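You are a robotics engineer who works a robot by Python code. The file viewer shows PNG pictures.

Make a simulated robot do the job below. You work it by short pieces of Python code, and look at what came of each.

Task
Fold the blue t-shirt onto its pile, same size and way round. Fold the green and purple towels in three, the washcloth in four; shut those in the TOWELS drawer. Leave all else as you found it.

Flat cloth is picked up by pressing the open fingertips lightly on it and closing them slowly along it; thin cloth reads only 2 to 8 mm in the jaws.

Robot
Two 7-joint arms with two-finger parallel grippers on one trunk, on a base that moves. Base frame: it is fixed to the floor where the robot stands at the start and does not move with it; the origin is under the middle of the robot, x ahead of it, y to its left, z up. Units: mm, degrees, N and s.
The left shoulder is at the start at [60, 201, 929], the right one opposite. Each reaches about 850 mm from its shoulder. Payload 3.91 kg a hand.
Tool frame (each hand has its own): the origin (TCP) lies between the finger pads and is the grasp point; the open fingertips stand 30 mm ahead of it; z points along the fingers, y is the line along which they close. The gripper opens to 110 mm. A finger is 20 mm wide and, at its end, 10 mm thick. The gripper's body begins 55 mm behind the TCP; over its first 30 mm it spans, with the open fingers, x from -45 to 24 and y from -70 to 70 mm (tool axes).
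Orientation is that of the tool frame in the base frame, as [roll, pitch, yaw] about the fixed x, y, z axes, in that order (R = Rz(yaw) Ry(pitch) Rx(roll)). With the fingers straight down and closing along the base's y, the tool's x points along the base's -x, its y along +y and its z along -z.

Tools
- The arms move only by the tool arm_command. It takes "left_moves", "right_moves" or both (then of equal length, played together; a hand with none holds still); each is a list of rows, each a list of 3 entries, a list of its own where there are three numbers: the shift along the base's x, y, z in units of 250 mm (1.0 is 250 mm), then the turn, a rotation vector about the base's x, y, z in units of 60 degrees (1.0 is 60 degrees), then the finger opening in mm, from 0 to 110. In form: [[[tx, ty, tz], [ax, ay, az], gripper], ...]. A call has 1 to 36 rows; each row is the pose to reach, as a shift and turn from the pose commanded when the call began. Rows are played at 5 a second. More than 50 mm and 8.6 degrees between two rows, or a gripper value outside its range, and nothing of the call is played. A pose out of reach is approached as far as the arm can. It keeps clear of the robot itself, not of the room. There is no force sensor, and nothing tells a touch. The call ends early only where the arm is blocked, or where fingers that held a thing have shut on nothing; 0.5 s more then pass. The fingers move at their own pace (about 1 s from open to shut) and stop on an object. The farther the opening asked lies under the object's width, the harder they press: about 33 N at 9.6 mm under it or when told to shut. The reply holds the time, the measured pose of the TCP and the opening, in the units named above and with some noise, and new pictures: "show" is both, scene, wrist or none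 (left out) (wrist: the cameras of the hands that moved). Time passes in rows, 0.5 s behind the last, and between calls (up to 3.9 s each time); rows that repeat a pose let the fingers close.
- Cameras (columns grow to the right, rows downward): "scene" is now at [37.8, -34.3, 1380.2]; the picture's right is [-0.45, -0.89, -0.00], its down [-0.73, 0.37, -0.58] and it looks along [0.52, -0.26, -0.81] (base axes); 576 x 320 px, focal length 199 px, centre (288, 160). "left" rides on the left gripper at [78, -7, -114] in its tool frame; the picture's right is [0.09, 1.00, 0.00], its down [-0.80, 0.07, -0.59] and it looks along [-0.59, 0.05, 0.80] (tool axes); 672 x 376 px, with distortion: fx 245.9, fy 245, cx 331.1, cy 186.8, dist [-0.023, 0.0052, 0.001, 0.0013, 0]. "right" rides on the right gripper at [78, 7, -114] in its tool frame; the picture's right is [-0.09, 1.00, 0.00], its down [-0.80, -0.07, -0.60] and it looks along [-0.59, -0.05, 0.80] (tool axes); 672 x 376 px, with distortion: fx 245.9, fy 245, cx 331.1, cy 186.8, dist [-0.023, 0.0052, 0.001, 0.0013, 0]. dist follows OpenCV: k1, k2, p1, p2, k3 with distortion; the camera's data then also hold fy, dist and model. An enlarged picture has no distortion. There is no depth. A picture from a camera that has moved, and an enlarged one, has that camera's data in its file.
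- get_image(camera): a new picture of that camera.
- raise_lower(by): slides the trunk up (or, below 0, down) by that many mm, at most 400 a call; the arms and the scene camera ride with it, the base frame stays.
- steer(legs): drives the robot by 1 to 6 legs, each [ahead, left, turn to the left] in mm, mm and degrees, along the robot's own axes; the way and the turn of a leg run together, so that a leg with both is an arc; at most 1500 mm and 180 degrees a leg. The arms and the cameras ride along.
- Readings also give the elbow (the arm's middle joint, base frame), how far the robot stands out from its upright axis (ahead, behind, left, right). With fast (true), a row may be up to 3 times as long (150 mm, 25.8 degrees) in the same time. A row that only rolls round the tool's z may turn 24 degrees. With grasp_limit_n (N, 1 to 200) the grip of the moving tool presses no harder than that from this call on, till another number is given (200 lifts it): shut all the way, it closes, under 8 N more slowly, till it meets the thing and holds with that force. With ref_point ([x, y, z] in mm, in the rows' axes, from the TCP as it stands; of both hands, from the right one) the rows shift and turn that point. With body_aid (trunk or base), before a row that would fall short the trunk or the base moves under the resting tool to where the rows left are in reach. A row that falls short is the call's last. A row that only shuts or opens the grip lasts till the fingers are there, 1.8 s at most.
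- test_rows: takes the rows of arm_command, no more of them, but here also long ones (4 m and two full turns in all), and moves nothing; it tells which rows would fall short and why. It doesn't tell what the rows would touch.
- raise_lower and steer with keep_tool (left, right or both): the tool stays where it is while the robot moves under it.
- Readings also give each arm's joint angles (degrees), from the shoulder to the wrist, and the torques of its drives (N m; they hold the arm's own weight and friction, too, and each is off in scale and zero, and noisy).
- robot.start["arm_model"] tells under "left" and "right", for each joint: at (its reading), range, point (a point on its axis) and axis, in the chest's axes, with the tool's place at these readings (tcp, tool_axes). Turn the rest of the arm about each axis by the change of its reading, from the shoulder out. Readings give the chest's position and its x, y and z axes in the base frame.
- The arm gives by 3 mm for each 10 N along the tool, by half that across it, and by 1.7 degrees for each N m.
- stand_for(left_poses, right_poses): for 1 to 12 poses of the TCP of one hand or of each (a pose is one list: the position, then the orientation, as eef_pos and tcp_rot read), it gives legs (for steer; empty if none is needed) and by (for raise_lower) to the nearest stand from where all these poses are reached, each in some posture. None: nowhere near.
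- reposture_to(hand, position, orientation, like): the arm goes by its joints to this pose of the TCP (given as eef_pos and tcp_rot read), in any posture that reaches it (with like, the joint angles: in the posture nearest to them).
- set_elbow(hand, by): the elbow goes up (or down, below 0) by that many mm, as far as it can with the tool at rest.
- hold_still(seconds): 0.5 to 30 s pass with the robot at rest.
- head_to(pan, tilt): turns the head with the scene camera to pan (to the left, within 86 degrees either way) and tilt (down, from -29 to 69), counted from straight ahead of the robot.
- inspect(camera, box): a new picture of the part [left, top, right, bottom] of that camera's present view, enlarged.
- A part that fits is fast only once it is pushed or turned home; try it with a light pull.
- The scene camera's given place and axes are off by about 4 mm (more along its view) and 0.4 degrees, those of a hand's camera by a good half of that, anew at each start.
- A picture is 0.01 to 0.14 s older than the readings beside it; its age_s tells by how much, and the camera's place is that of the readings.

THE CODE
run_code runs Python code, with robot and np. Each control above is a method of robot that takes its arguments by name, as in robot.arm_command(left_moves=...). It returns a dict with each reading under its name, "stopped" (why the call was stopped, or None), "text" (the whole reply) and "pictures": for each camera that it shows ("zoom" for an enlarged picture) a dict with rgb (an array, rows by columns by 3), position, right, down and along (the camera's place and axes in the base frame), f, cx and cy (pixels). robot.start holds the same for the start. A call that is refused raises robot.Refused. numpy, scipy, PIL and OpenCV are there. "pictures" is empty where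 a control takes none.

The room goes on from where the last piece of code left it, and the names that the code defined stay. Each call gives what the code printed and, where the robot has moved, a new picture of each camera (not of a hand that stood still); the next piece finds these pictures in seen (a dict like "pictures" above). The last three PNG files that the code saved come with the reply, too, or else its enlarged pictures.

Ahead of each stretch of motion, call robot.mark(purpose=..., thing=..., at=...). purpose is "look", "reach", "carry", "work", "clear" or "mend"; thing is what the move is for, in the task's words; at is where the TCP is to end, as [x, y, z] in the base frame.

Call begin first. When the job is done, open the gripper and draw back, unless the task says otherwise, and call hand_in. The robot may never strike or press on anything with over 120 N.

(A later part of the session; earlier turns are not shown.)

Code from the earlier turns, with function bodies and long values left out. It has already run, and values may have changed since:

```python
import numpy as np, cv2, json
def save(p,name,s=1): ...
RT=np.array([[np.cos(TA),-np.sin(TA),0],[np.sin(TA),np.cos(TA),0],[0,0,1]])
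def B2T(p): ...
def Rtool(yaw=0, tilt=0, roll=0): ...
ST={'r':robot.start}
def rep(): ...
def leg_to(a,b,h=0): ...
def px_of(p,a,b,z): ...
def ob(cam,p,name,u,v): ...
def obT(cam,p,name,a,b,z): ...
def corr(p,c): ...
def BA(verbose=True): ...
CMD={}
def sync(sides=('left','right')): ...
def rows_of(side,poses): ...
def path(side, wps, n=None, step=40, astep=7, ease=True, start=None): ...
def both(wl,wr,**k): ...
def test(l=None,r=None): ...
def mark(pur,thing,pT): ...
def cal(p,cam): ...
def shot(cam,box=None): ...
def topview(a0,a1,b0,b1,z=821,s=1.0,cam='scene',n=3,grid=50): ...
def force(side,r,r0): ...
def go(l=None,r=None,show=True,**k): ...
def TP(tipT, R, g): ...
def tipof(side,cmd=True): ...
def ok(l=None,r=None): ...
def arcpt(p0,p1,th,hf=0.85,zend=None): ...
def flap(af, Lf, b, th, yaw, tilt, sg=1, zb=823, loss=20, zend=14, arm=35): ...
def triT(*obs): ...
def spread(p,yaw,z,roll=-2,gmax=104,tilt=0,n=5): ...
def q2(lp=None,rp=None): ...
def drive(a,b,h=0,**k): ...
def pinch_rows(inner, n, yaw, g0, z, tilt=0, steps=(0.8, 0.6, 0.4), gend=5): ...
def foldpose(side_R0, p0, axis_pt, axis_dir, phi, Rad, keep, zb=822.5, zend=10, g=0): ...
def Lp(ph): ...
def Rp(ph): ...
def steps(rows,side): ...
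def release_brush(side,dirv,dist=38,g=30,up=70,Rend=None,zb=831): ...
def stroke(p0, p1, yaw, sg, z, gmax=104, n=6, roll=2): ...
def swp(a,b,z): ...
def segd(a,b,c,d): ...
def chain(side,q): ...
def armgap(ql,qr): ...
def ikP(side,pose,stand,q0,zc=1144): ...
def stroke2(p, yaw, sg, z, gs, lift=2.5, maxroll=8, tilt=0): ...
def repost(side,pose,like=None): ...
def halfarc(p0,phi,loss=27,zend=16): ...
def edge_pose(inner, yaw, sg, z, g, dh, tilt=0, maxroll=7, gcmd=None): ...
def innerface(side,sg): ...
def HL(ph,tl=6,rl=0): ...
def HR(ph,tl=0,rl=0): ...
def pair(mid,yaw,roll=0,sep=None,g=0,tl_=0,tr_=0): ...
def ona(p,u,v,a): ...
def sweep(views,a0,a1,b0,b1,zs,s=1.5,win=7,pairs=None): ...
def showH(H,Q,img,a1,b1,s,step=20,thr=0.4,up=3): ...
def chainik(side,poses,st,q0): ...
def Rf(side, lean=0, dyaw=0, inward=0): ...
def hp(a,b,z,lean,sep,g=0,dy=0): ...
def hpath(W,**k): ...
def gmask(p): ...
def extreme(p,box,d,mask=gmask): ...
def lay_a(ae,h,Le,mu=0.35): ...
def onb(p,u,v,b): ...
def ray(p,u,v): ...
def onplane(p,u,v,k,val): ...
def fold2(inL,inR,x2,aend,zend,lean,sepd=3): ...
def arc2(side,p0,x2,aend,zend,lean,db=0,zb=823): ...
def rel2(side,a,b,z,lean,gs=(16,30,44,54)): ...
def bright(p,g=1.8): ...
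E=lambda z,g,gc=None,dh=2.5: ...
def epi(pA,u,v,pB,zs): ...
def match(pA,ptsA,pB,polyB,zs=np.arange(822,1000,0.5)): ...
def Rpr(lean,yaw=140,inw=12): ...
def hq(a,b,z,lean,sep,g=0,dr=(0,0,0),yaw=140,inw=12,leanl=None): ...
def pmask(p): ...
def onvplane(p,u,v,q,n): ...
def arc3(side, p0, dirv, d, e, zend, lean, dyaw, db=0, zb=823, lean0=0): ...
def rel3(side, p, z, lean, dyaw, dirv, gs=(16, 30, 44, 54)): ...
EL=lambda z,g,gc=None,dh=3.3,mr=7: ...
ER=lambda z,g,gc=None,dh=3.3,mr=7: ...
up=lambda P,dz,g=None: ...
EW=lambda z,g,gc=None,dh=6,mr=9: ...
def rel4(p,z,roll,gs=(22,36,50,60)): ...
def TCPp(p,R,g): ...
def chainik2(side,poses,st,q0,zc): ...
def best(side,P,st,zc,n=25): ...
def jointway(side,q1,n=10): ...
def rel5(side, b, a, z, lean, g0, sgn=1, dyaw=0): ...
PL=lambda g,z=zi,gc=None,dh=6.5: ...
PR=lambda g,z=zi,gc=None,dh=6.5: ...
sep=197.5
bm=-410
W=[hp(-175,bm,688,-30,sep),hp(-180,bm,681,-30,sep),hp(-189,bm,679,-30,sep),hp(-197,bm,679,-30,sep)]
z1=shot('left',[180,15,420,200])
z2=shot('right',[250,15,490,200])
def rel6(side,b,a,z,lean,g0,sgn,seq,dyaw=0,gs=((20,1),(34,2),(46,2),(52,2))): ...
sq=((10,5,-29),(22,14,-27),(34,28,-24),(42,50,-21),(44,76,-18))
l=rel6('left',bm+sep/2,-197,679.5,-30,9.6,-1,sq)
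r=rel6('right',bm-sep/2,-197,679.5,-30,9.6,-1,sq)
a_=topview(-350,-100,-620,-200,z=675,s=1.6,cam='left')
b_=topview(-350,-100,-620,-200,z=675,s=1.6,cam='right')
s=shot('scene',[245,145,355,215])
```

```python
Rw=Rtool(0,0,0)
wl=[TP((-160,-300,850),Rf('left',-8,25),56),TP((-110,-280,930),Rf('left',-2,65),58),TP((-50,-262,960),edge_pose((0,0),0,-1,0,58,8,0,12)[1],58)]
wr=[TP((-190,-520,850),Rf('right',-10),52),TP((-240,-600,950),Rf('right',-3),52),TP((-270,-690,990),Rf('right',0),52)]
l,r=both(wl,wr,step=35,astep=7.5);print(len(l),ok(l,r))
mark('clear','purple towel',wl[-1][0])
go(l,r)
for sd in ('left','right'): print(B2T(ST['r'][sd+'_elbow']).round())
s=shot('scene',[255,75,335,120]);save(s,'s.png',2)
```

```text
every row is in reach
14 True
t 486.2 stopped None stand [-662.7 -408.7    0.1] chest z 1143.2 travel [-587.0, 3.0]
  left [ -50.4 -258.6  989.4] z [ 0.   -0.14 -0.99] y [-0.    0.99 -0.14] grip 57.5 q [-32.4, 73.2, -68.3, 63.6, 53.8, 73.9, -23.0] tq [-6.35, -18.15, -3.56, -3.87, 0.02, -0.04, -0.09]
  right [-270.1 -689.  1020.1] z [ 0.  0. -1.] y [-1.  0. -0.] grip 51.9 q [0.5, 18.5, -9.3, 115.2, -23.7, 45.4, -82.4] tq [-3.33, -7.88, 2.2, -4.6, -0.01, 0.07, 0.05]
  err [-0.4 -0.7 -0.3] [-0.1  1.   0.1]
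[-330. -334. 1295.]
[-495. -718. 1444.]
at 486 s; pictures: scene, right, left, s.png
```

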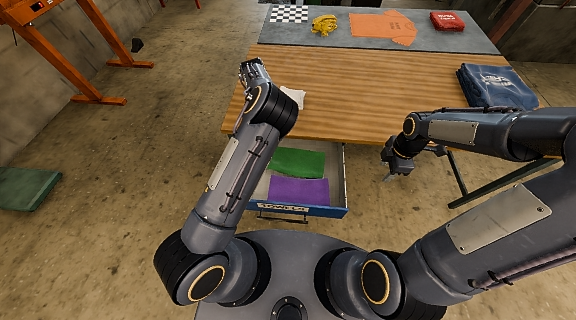

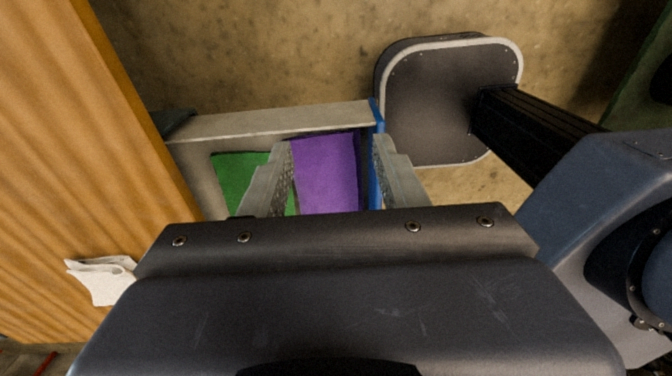

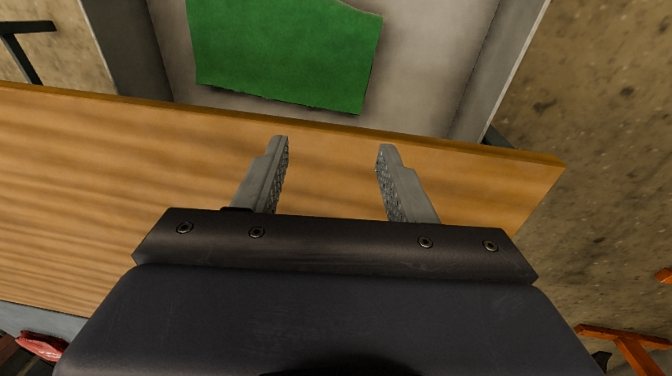

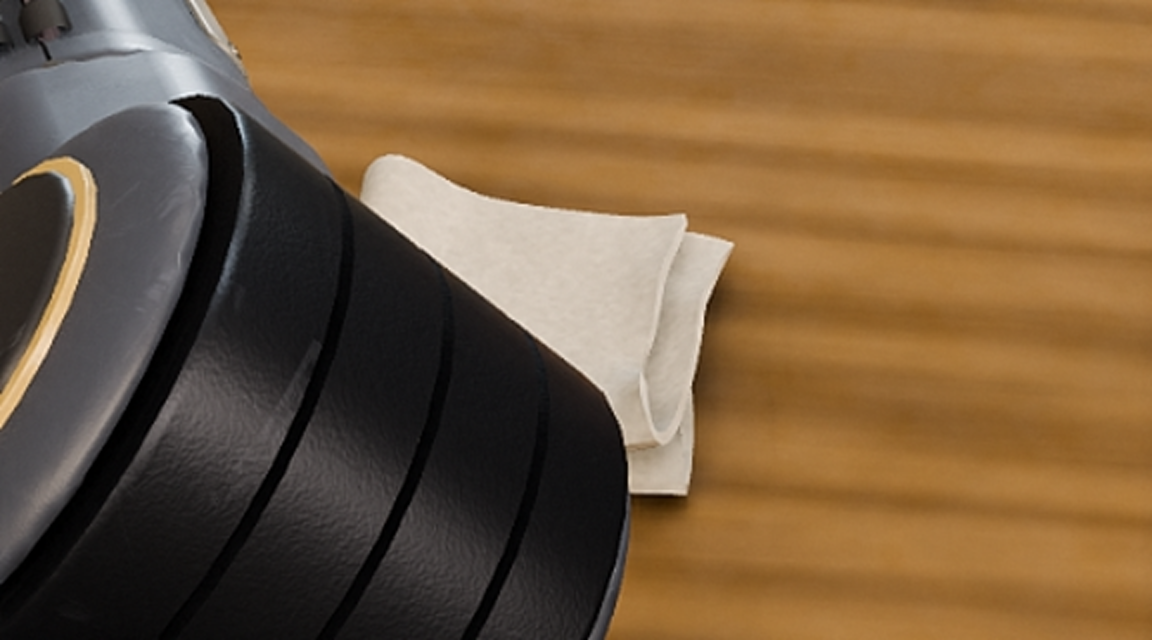

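```python
mark('reach','washcloth',(228,-275,990))
drive(-385,-425,0)
print(tipof('left'))
l_=shot('left');save(l_,'l.png',2)
z1=shot('left',[200,20,440,220]);save(z1,'z1.png',2)
```

```text
t 488.6 stopped None stand [-385.3 -425.5    0.1] chest z 1143.2 travel [-587.0, 3.0]
  left [ 225.9 -271.8  989.7] z [-0.   -0.14 -0.99] y [-0.01  0.99 -0.14] grip 57.5 q [-32.3, 73.3, -68.3, 63.3, 53.6, 74.2, -22.8] tq [-6.36, -18.38, -3.72, -3.3, -0.01, -0.04, -0.11]
  right [   7.6 -703.4 1019.5] z [ 0.  0. -1.] y [-1.  0. -0.] grip 51.9 q [0.6, 18.6, -9.3, 115.2, -23.7, 45.3, -82.5] tq [-3.01, -8.64, 2.15, -4.18, 0.03, 0.03, 0.01]
[ 225.84477957 -275.91935862  959.98476136]
at 489 s; pictures: scene, right, left, l.png, z1.png
```

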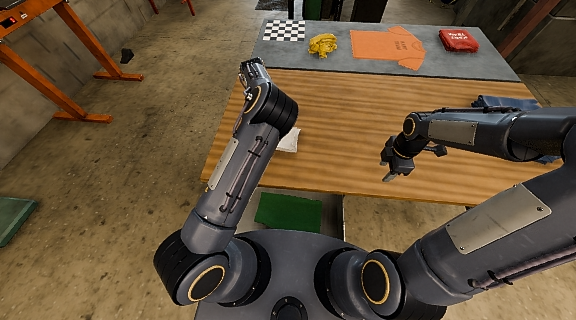

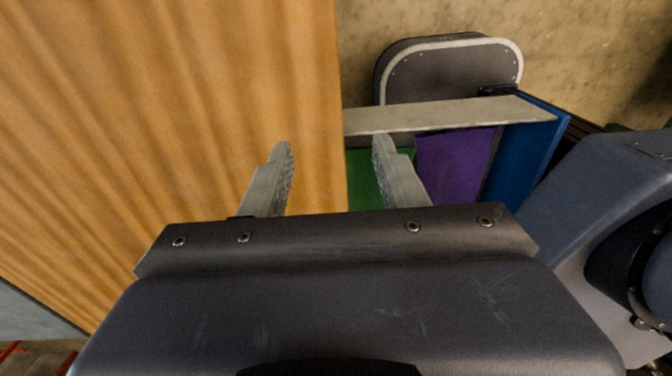

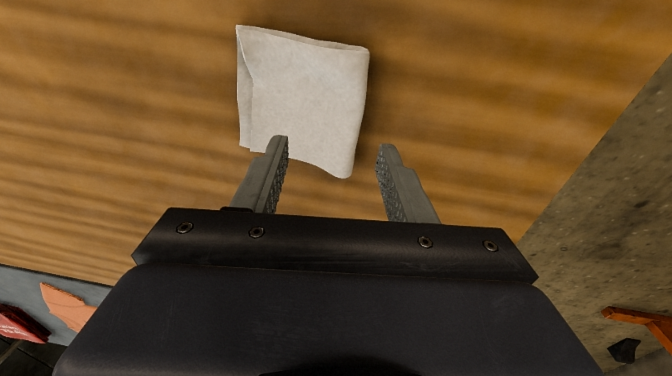

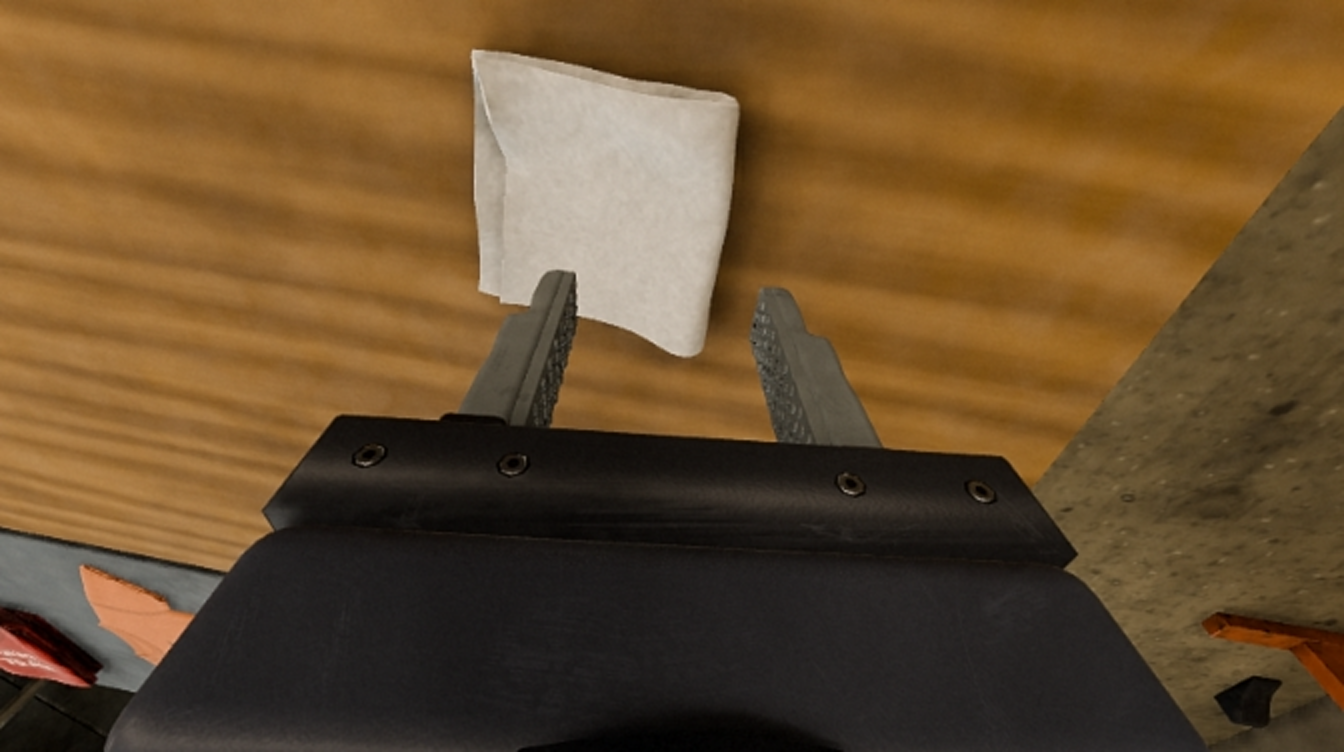

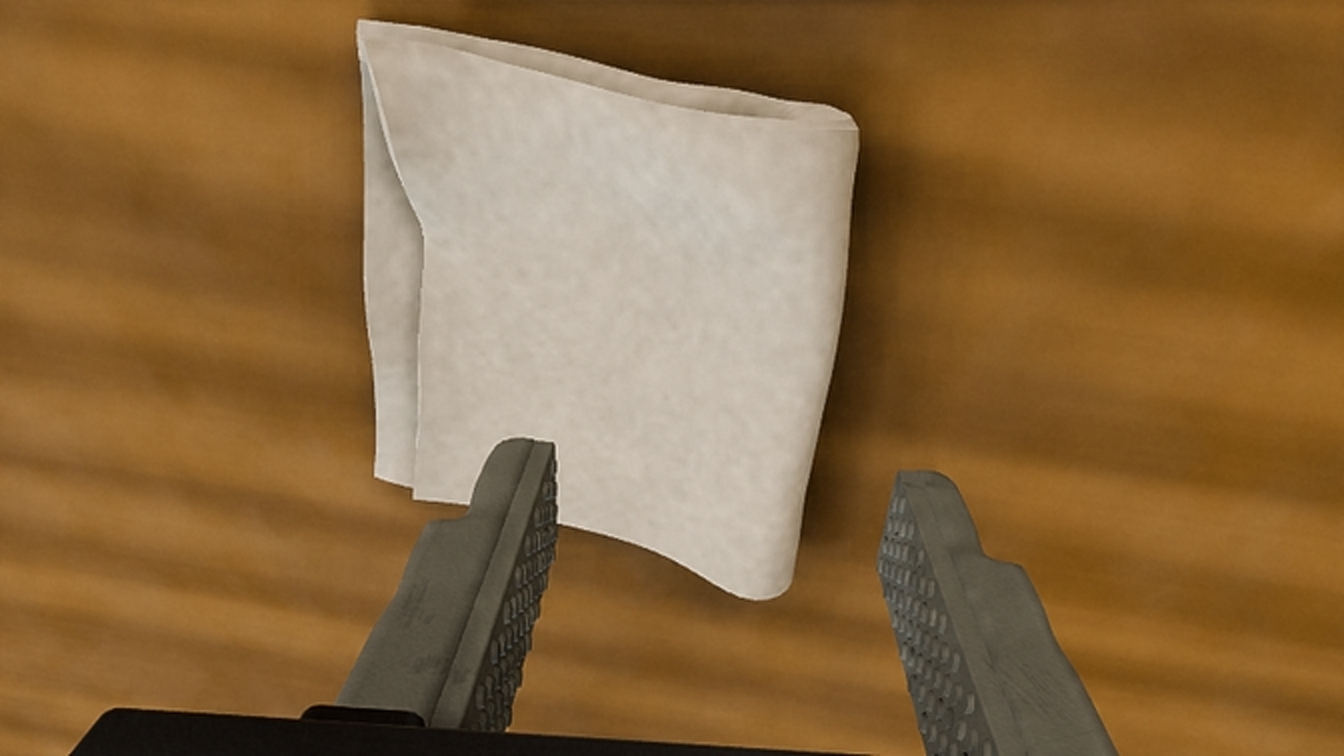

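```python
for u,v in ((858,130),(848,270),(825,400),(803,510),(793,585)): print('apex',[onplane(z1,u/2,v/2,2,z).round(1) for z in (828,838)])
for u,v in ((358,20),(375,476),(414,498),(424,235),(760,600)): print('c',[onplane(z1,u/2,v/2,2,z).round(1) for z in (824,835,850)])
z2=shot('left',[300,25,380,70]);save(z2,'z2.png',2)
z3=shot('right',[40,225,160,320]) if False else None
```

```text
apex [array([ 180.4, -259.7,  828. ]), array([ 179.2, -259.8,  838. ])]
apex [array([ 216. , -256.1,  828. ]), array([ 213.5, -256.3,  838. ])]
apex [array([ 255.5, -256.3,  828. ]), array([ 251.6, -256.6,  838. ])]
apex [array([ 295.1, -257.5,  828. ]), array([ 289.7, -257.7,  838. ])]
apex [array([ 325.6, -256.6,  828. ]), array([ 319.2, -256.8,  838. ])]
c [array([ 169.3, -398.1,  824. ]), array([ 168.5, -392.8,  835. ]), array([ 167.3, -385.6,  850. ])]
c [array([ 308.6, -412.1,  824. ]), array([ 302.3, -406.3,  835. ]), array([ 293.8, -398.4,  850. ])]
c [array([ 315.4, -398.3,  824. ]), array([ 308.8, -393. ,  835. ]), array([ 299.9, -385.8,  850. ])]
c [array([ 222.8, -385. ,  824. ]), array([ 219.9, -380.3,  835. ]), array([ 215.9, -373.8,  850. ])]
c [array([ 336.9, -267.6,  824. ]), array([ 329.5, -267.4,  835. ]), array([ 319.4, -267.2,  850. ])]
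at 489 s; pictures: z2.png
```

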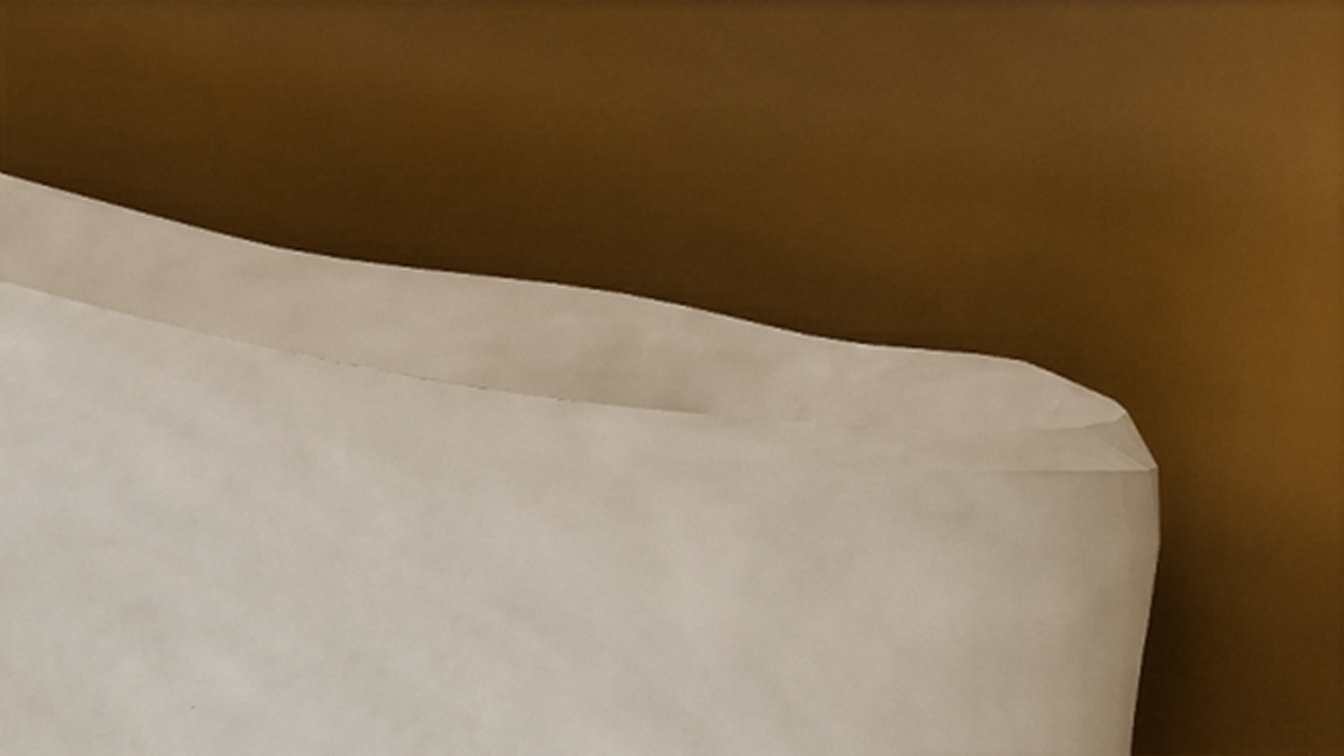

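```python
iW=(243,-303);zw=829
PW=lambda g,z=zw,gc=None,dh=8.3:edge_pose(iW,0,-1,z,g,dh,0,13,gc)
l=path('left',[PW(62,868)],step=35)+[PW(62,z) for z in (852,840,833,zw)]
print(ok(l))
mark('reach','washcloth',PW(62)[0])
go(l)
print(innerface('left',-1),innerface('left',1))
z1=shot('left',[170,20,470,230]);save(z1,'z1.png',2)
```

```text
every row is in reach
True
t 490.2 stopped None stand [-385.3 -425.5    0.1] chest z 1142.8 travel [-587.0, 3.0]
  left [ 242.6 -267.9  857.3] z [ 0.   -0.14 -0.99] y [-0.    0.99 -0.14] grip 61.7 q [-22.9, 85.8, -61.9, 55.9, 58.1, 64.2, -23.9] tq [-4.95, -17.44, -2.45, -2.25, -0.11, -0.26, -0.08]
  right [   6.7 -703.5 1019.8] z [ 0.  0. -1.] y [-1.  0. -0.] grip 51.9 q [0.6, 18.5, -9.3, 115.2, -23.7, 45.4, -82.5] tq [-2.87, -7.9, 2.08, -4.68, 0.03, -0.07, -0.01]
  err [-0.4  0.4  2.7] [-0.9 -0.   0.3]
[ 242.72806751 -302.59218642  831.88548681] [ 242.63641583 -241.49271348  823.29851956]
at 490 s; pictures: scene, left, z1.png
```

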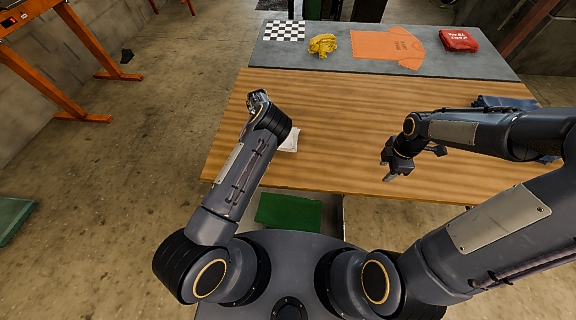

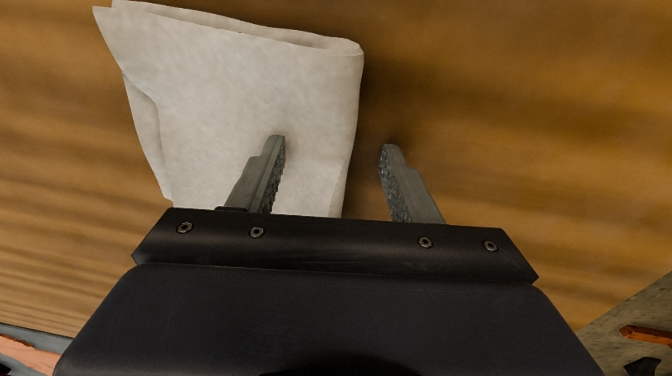

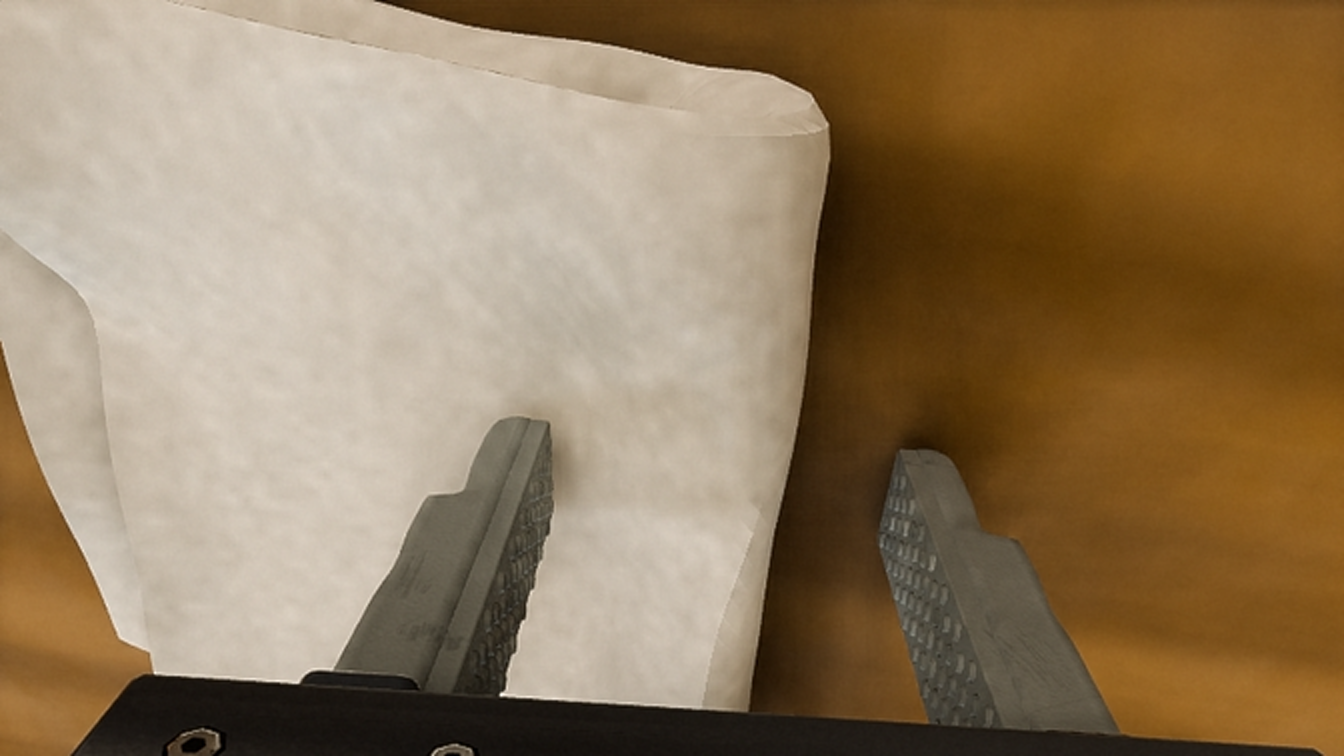

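```python
mark('reach','washcloth',PW(14)[0])
seq=[(56,None,0.3),(50,None,0.5),(45,None,0.5),(40,None,0.5),(35,None,0.5),(30,None,0.7),(25,None,1),(21,None,1),(17,None,1),(14,13,1),(13,0,1)]
go([PW(g,zw+dz,gc,8.8) for g,gc,dz in seq])
z1=shot('left',[170,20,470,230]);save(z1,'z1.png',2)
```

```text
t 493.6 stopped None stand [-385.3 -425.5    0.1] chest z 1142.7 travel [-587.0, 3.0]
  left [ 243.1 -288.6  861.2] z [ 0.   -0.22 -0.98] y [-0.    0.98 -0.22] grip 11.2 q [-22.6, 84.6, -58.8, 55.8, 59.5, 64.6, -24.6] tq [-6.4, -15.22, -0.6, -2.57, 0.19, 0.0, -0.08]
  right [   6.9 -703.3 1019.8] z [ 0.  0. -1.] y [-1.  0. -0.] grip 51.9 q [0.6, 18.6, -9.3, 115.1, -23.7, 45.4, -82.5] tq [-2.98, -7.95, 2.16, -4.45, 0.03, 0.0, 0.01]
  err [0.1 1.3 3.4] [-0.7  0.1  0.3]
at 494 s; pictures: scene, left, z1.png
```

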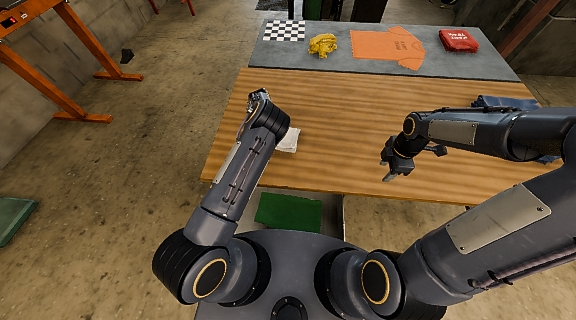

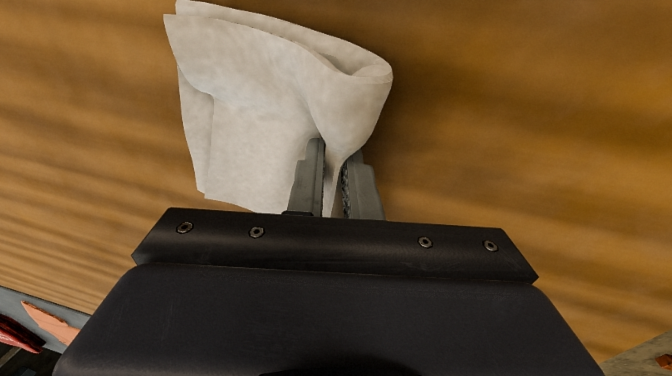

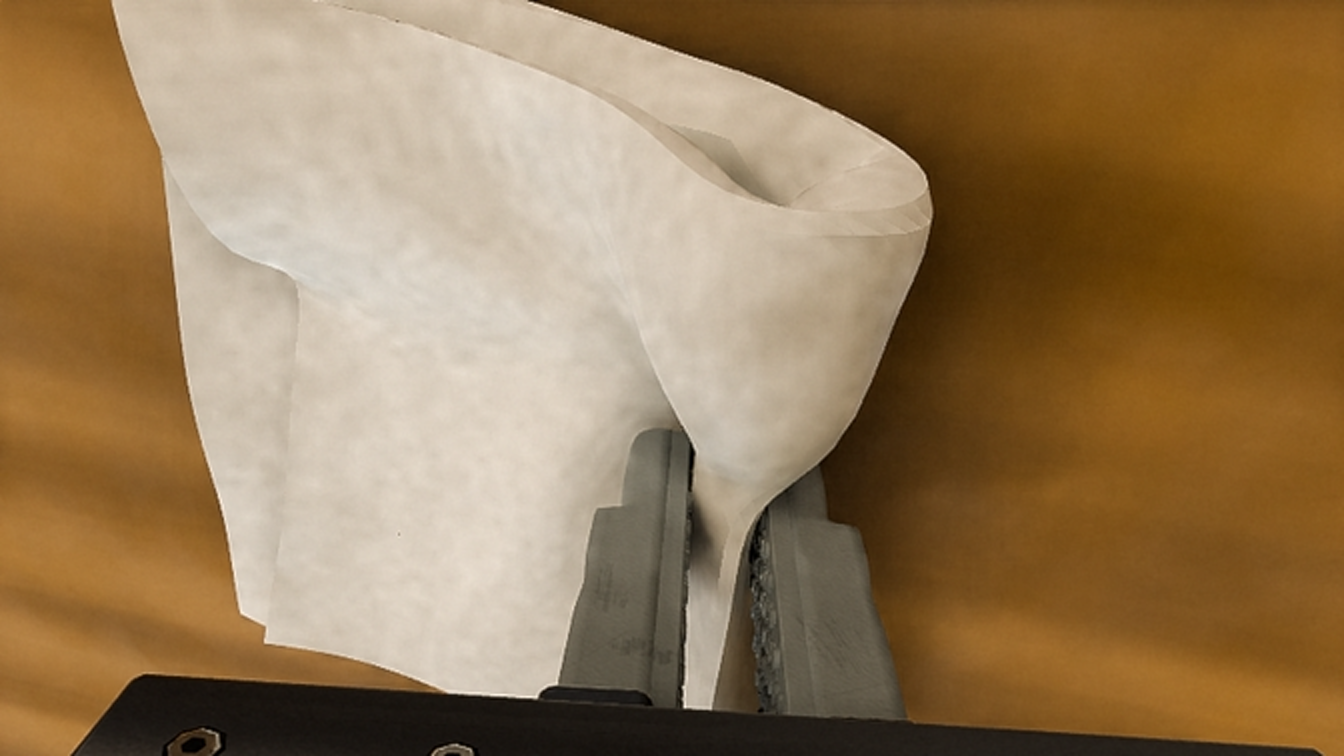

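```python
t=tipof('left');print(t)
Rr=lambda roll:Rtool(0,0,roll)
print((RT.T@CMD['left'][1])[:,2],(RT.T@Rr(-13))[:,2])
wl=[TP((243,-298,855),Rr(-12),0),TP((240,-305,905),Rr(-8),0),TP((220,-300,960),Rr(-3),0),TP((130,-262,1000),Rr(0),0)]
l=path('left',wl,step=24);print(len(l),ok(l))
mark('carry','washcloth',wl[-1][0])
go(l)
print(B2T(ST['r']['left_elbow']).round())
z1=shot('left',[220,10,450,200]);save(z1,'z1.png',2)
z2=shot('right');
```

```text
[ 243.         -296.66659458  828.53781815]
[ 0.         -0.22495105 -0.97437006] [ 0.         -0.22495105 -0.97437006]
every row is in reach
11 True
t 496.4 stopped None stand [-385.2 -425.5    0.1] chest z 1143.4 travel [-587.0, 3.0]
  left [ 129.6 -262.1 1030.1] z [-0.   -0.01 -1.  ] y [-0.    1.   -0.01] grip 9.7 q [-50.0, 65.7, -75.7, 88.4, 46.9, 67.7, -27.4] tq [-4.76, -13.47, -3.99, -3.59, -0.23, -0.1, -0.09]
  right [   7.3 -703.6 1019.6] z [ 0.  0. -1.] y [-1.  0. -0.] grip 51.9 q [0.6, 18.7, -9.3, 115.1, -23.7, 45.3, -82.5] tq [-3.04, -8.58, 2.1, -4.12, 0.0, -0.05, 0.02]
  err [-0.4 -0.1  0.1] [-0.3 -0.2  0.1]
[-129. -393. 1355.]
at 497 s; pictures: scene, left, z1.png
```

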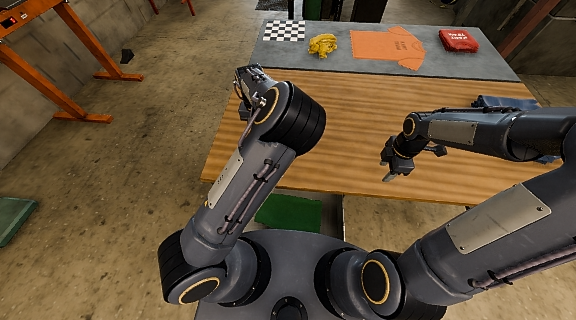

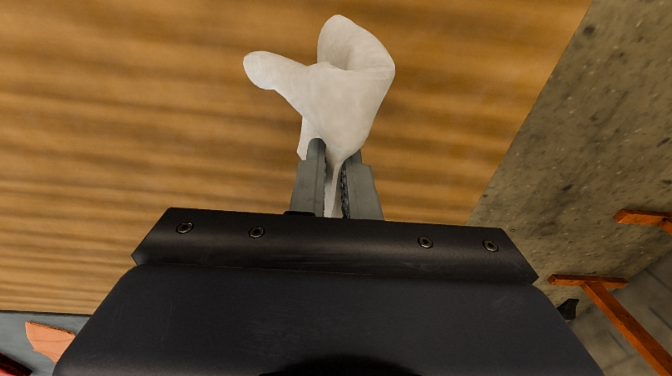

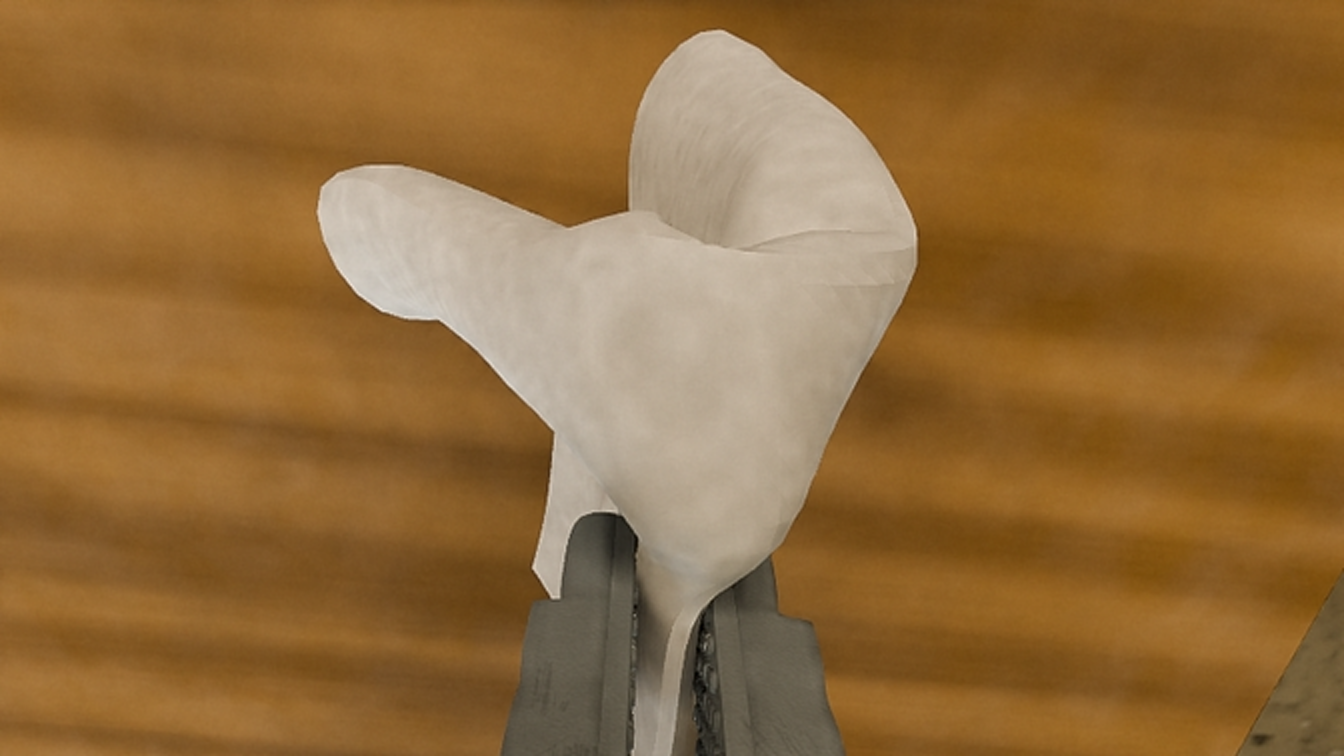

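```python
mark('carry','washcloth',(-140,-215,1030))
drive(-655,-380,0)
t=tipof('left');print(t)
bw=-168
wl=[TP((-190,-190,950),Rf('left',-3,48),0),TP((-240,bw,860),Rf('left',-8,6),0),TP((-252,bw,815),Rf('left',-10,0),0)]
l=path('left',wl,step=24,astep=6);print(len(l),ok(l))
mark('carry','washcloth',wl[-1][0])
go(l)
print(B2T(ST['r']['left_elbow']).round())
z1=shot('left',[200,10,450,200]);save(bright(z1,1.3),'z1.png',2)
s=shot('scene',[215,130,335,220]);save(s,'s.png',2)
```

```text
t 499.6 stopped None stand [-652.4 -381.     0.4] chest z 1143.4 travel [-588.0, 2.0]
  left [-132.9 -220.4 1029.3] z [-0.  0. -1.] y [-0.  1.  0.] grip 9.7 q [-50.0, 66.0, -75.8, 88.2, 46.8, 67.8, -27.1] tq [-5.61, -15.13, -4.58, -3.69, -0.34, -0.19, -0.1]
  right [-256.6 -661.  1018.8] z [ 0.  0. -1.] y [-1.  0. -0.] grip 51.9 q [0.6, 18.8, -9.3, 115.0, -23.6, 45.3, -82.5] tq [-3.06, -9.24, 2.1, -3.91, 0.02, 0.06, 0.0]
[-132.99110646 -220.43327374  999.30018277]
every row is in reach
16 True
t 503.6 stopped None stand [-652.6 -380.9    0.4] chest z 1144.3 travel [-588.0, 2.0]
  left [-249.1 -167.3  844.9] z [-0.18 -0.01 -0.98] y [ 0.98 -0.   -0.18] grip 9.5 q [-25.9, 63.9, -42.7, 106.5, 34.0, 33.8, -119.7] tq [-5.65, -14.75, -1.56, -1.23, -0.37, 0.17, -0.2]
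  right [-259.  -660.5 1019.8] z [ 0.  0. -1.] y [-1.  0. -0.] grip 51.9 q [0.6, 18.7, -9.4, 115.2, -23.7, 45.1, -82.5] tq [-3.06, -8.15, 2.15, -4.44, 0.03, 0.02, 0.0]
  err [-2.3  0.7  0.4] [-2.4  0.5  1. ]
[-320. -249. 1330.]
at 505 s; pictures: scene, right, left, z1.png, s.png
```

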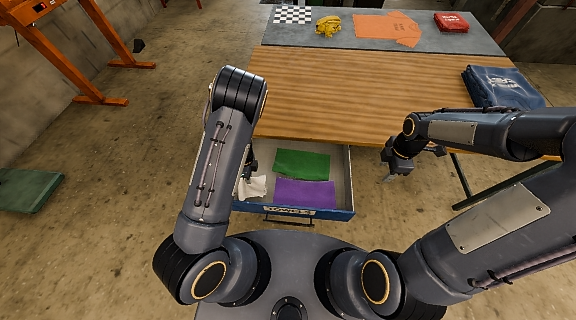

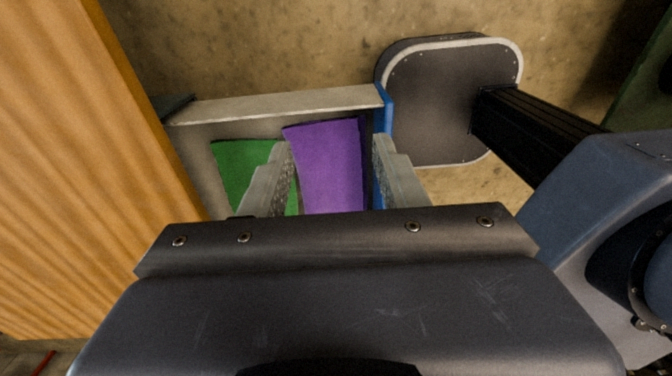

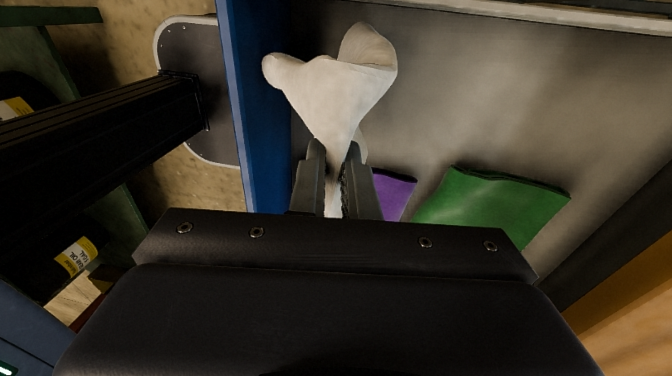

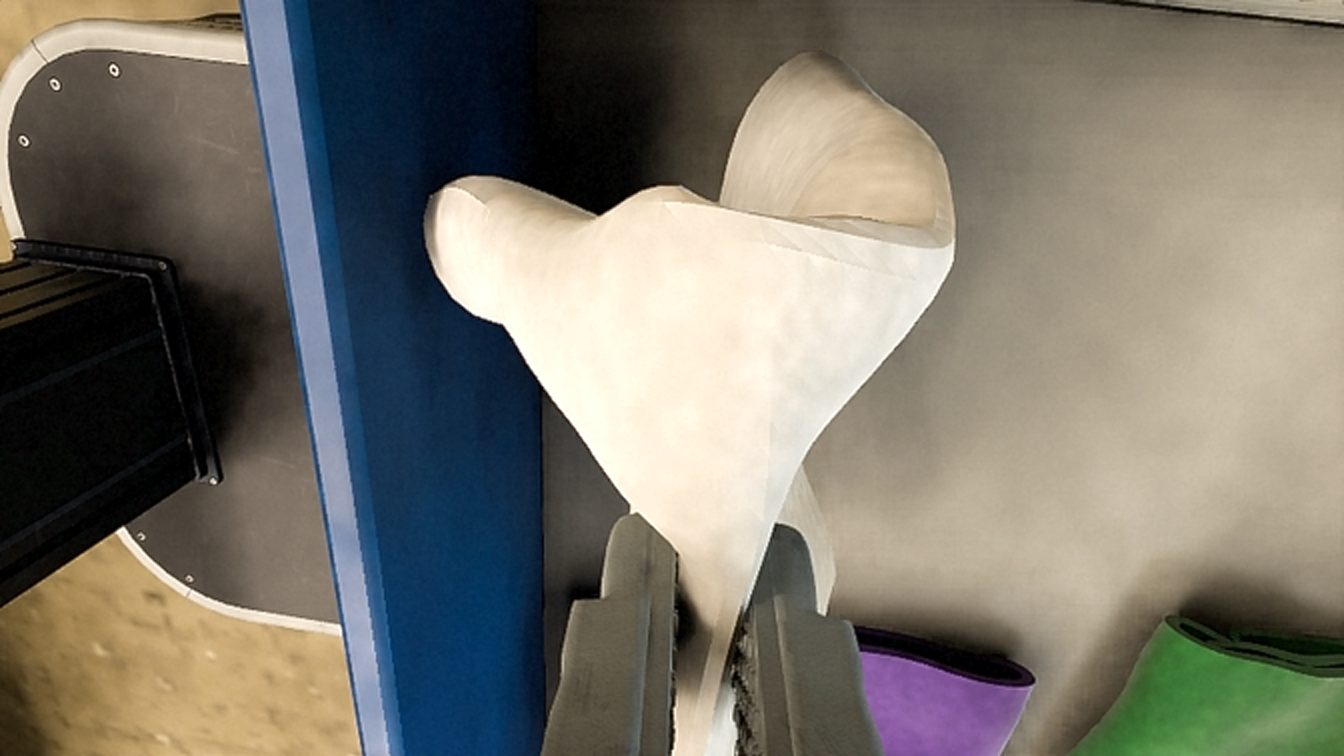

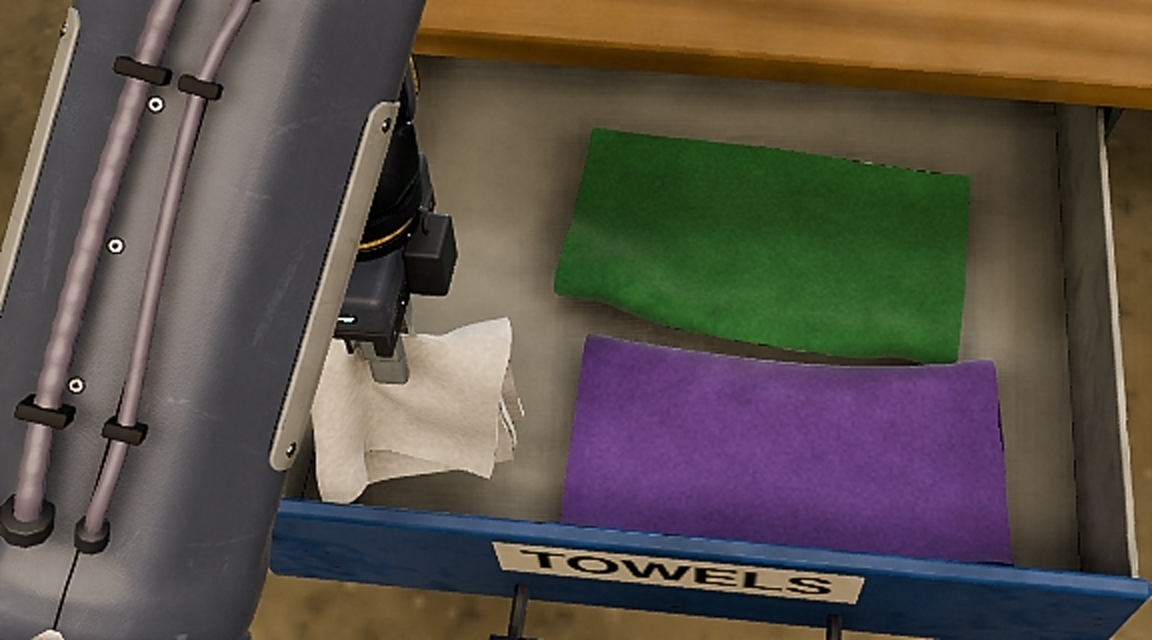

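```python
wl=[TP((-243,bw,795),Rf('left',-12),0),TP((-222,bw,773),Rf('left',-16),0),TP((-190,bw,747),Rf('left',-21),0),TP((-160,bw,722),Rf('left',-25),0)]
l=path('left',wl,step=18);print(len(l),ok(l))
mark('carry','washcloth',wl[-1][0])
go(l)
z1=shot('left',[170,0,450,210]);save(bright(z1,1.2),'z1.png',2)
s=shot('scene',[215,140,305,215]);save(s,'s.png',2)
```

```text
every row is in reach
8 True
t 511.0 stopped None stand [-652.6 -380.9    0.4] chest z 1143.9 travel [-588.0, 2.0]
  left [-149.3 -166.9  750.2] z [-0.42 -0.   -0.91] y [ 0.91  0.   -0.42] grip 9.5 q [-11.8, 89.9, -44.1, 58.8, 28.7, 66.1, -105.3] tq [-6.7, -19.12, -2.06, -1.92, -0.2, 0.49, -0.17]
  right [-258.9 -660.6 1019.8] z [ 0.  0. -1.] y [-1.  0. -0.] grip 51.9 q [0.6, 18.6, -9.4, 115.3, -23.7, 45.2, -82.5] tq [-3.07, -8.47, 2.19, -4.25, 0.0, -0.02, 0.01]
  err [-2.   1.1  1. ] [-2.3  0.5  1. ]
at 511 s; pictures: scene, left, z1.png, s.png
```

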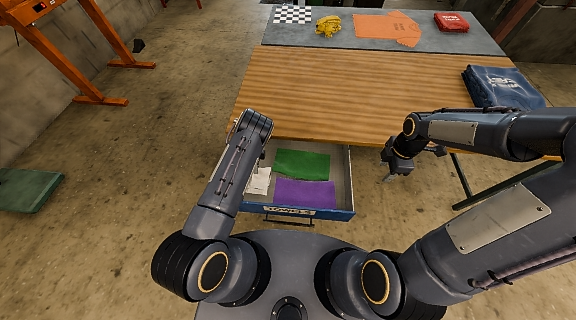

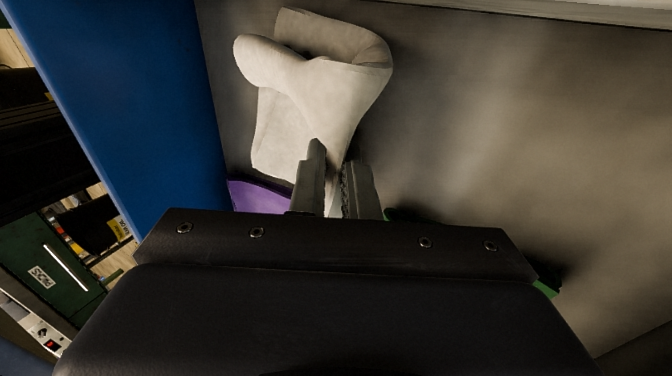

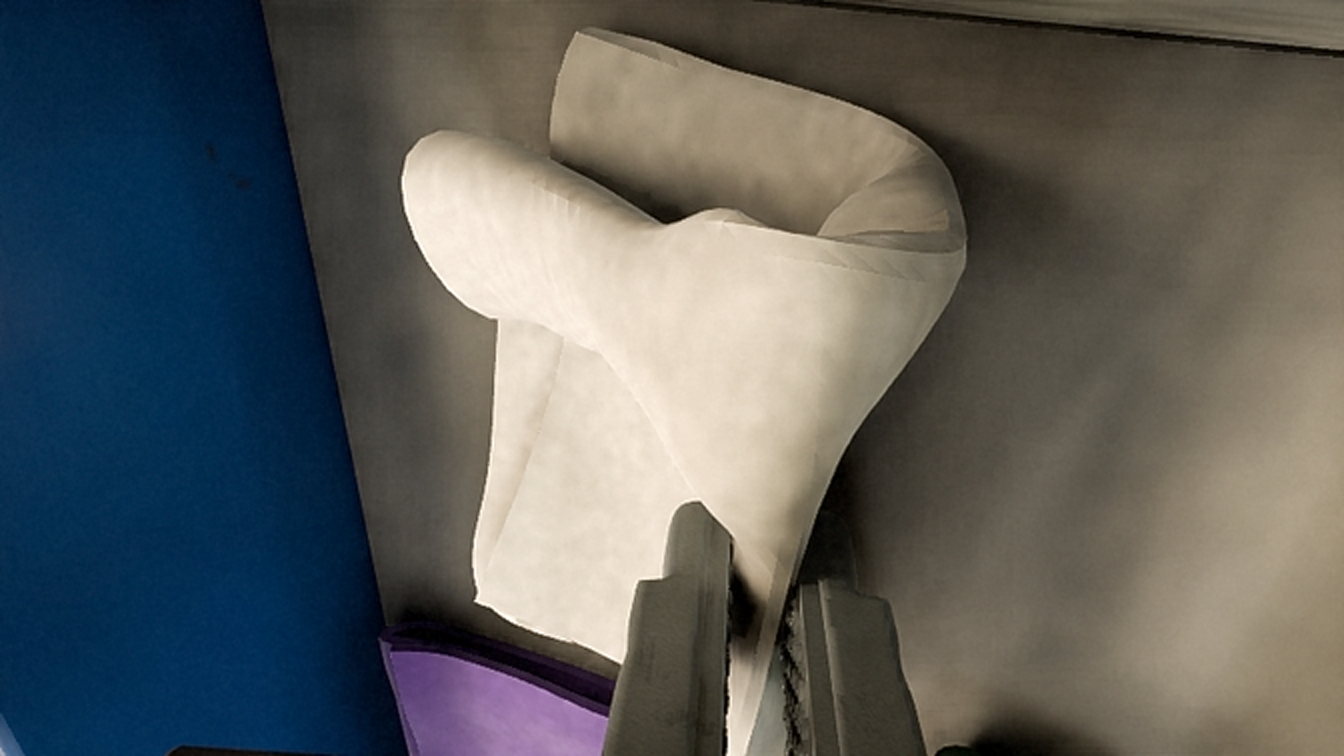

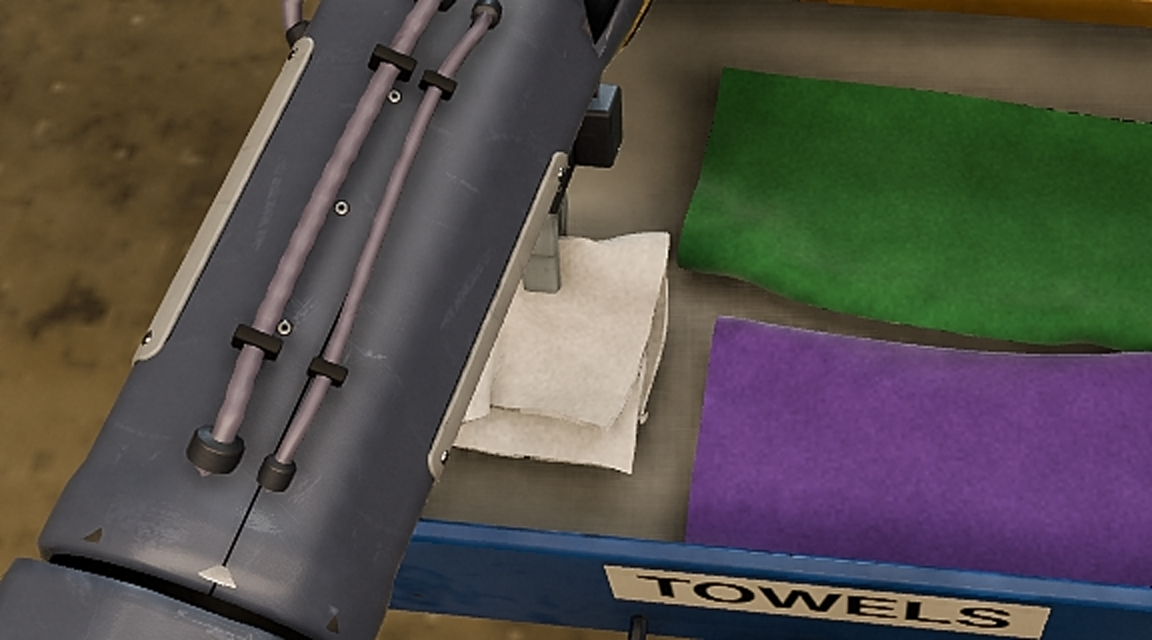

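```python
s=shot('scene',[244,163,280,199]);im=s['rgb'].astype(float);im=np.clip((im-90)*2.0,0,255).astype(np.uint8);save(im,'s.png',3)
z1=shot('left',[235,120,330,200]);save(z1,'z1.png',2)
print(s['rgb'].shape)
```

```text
(320, 576, 3)
at 511 s; pictures: s.png, z1.png
```

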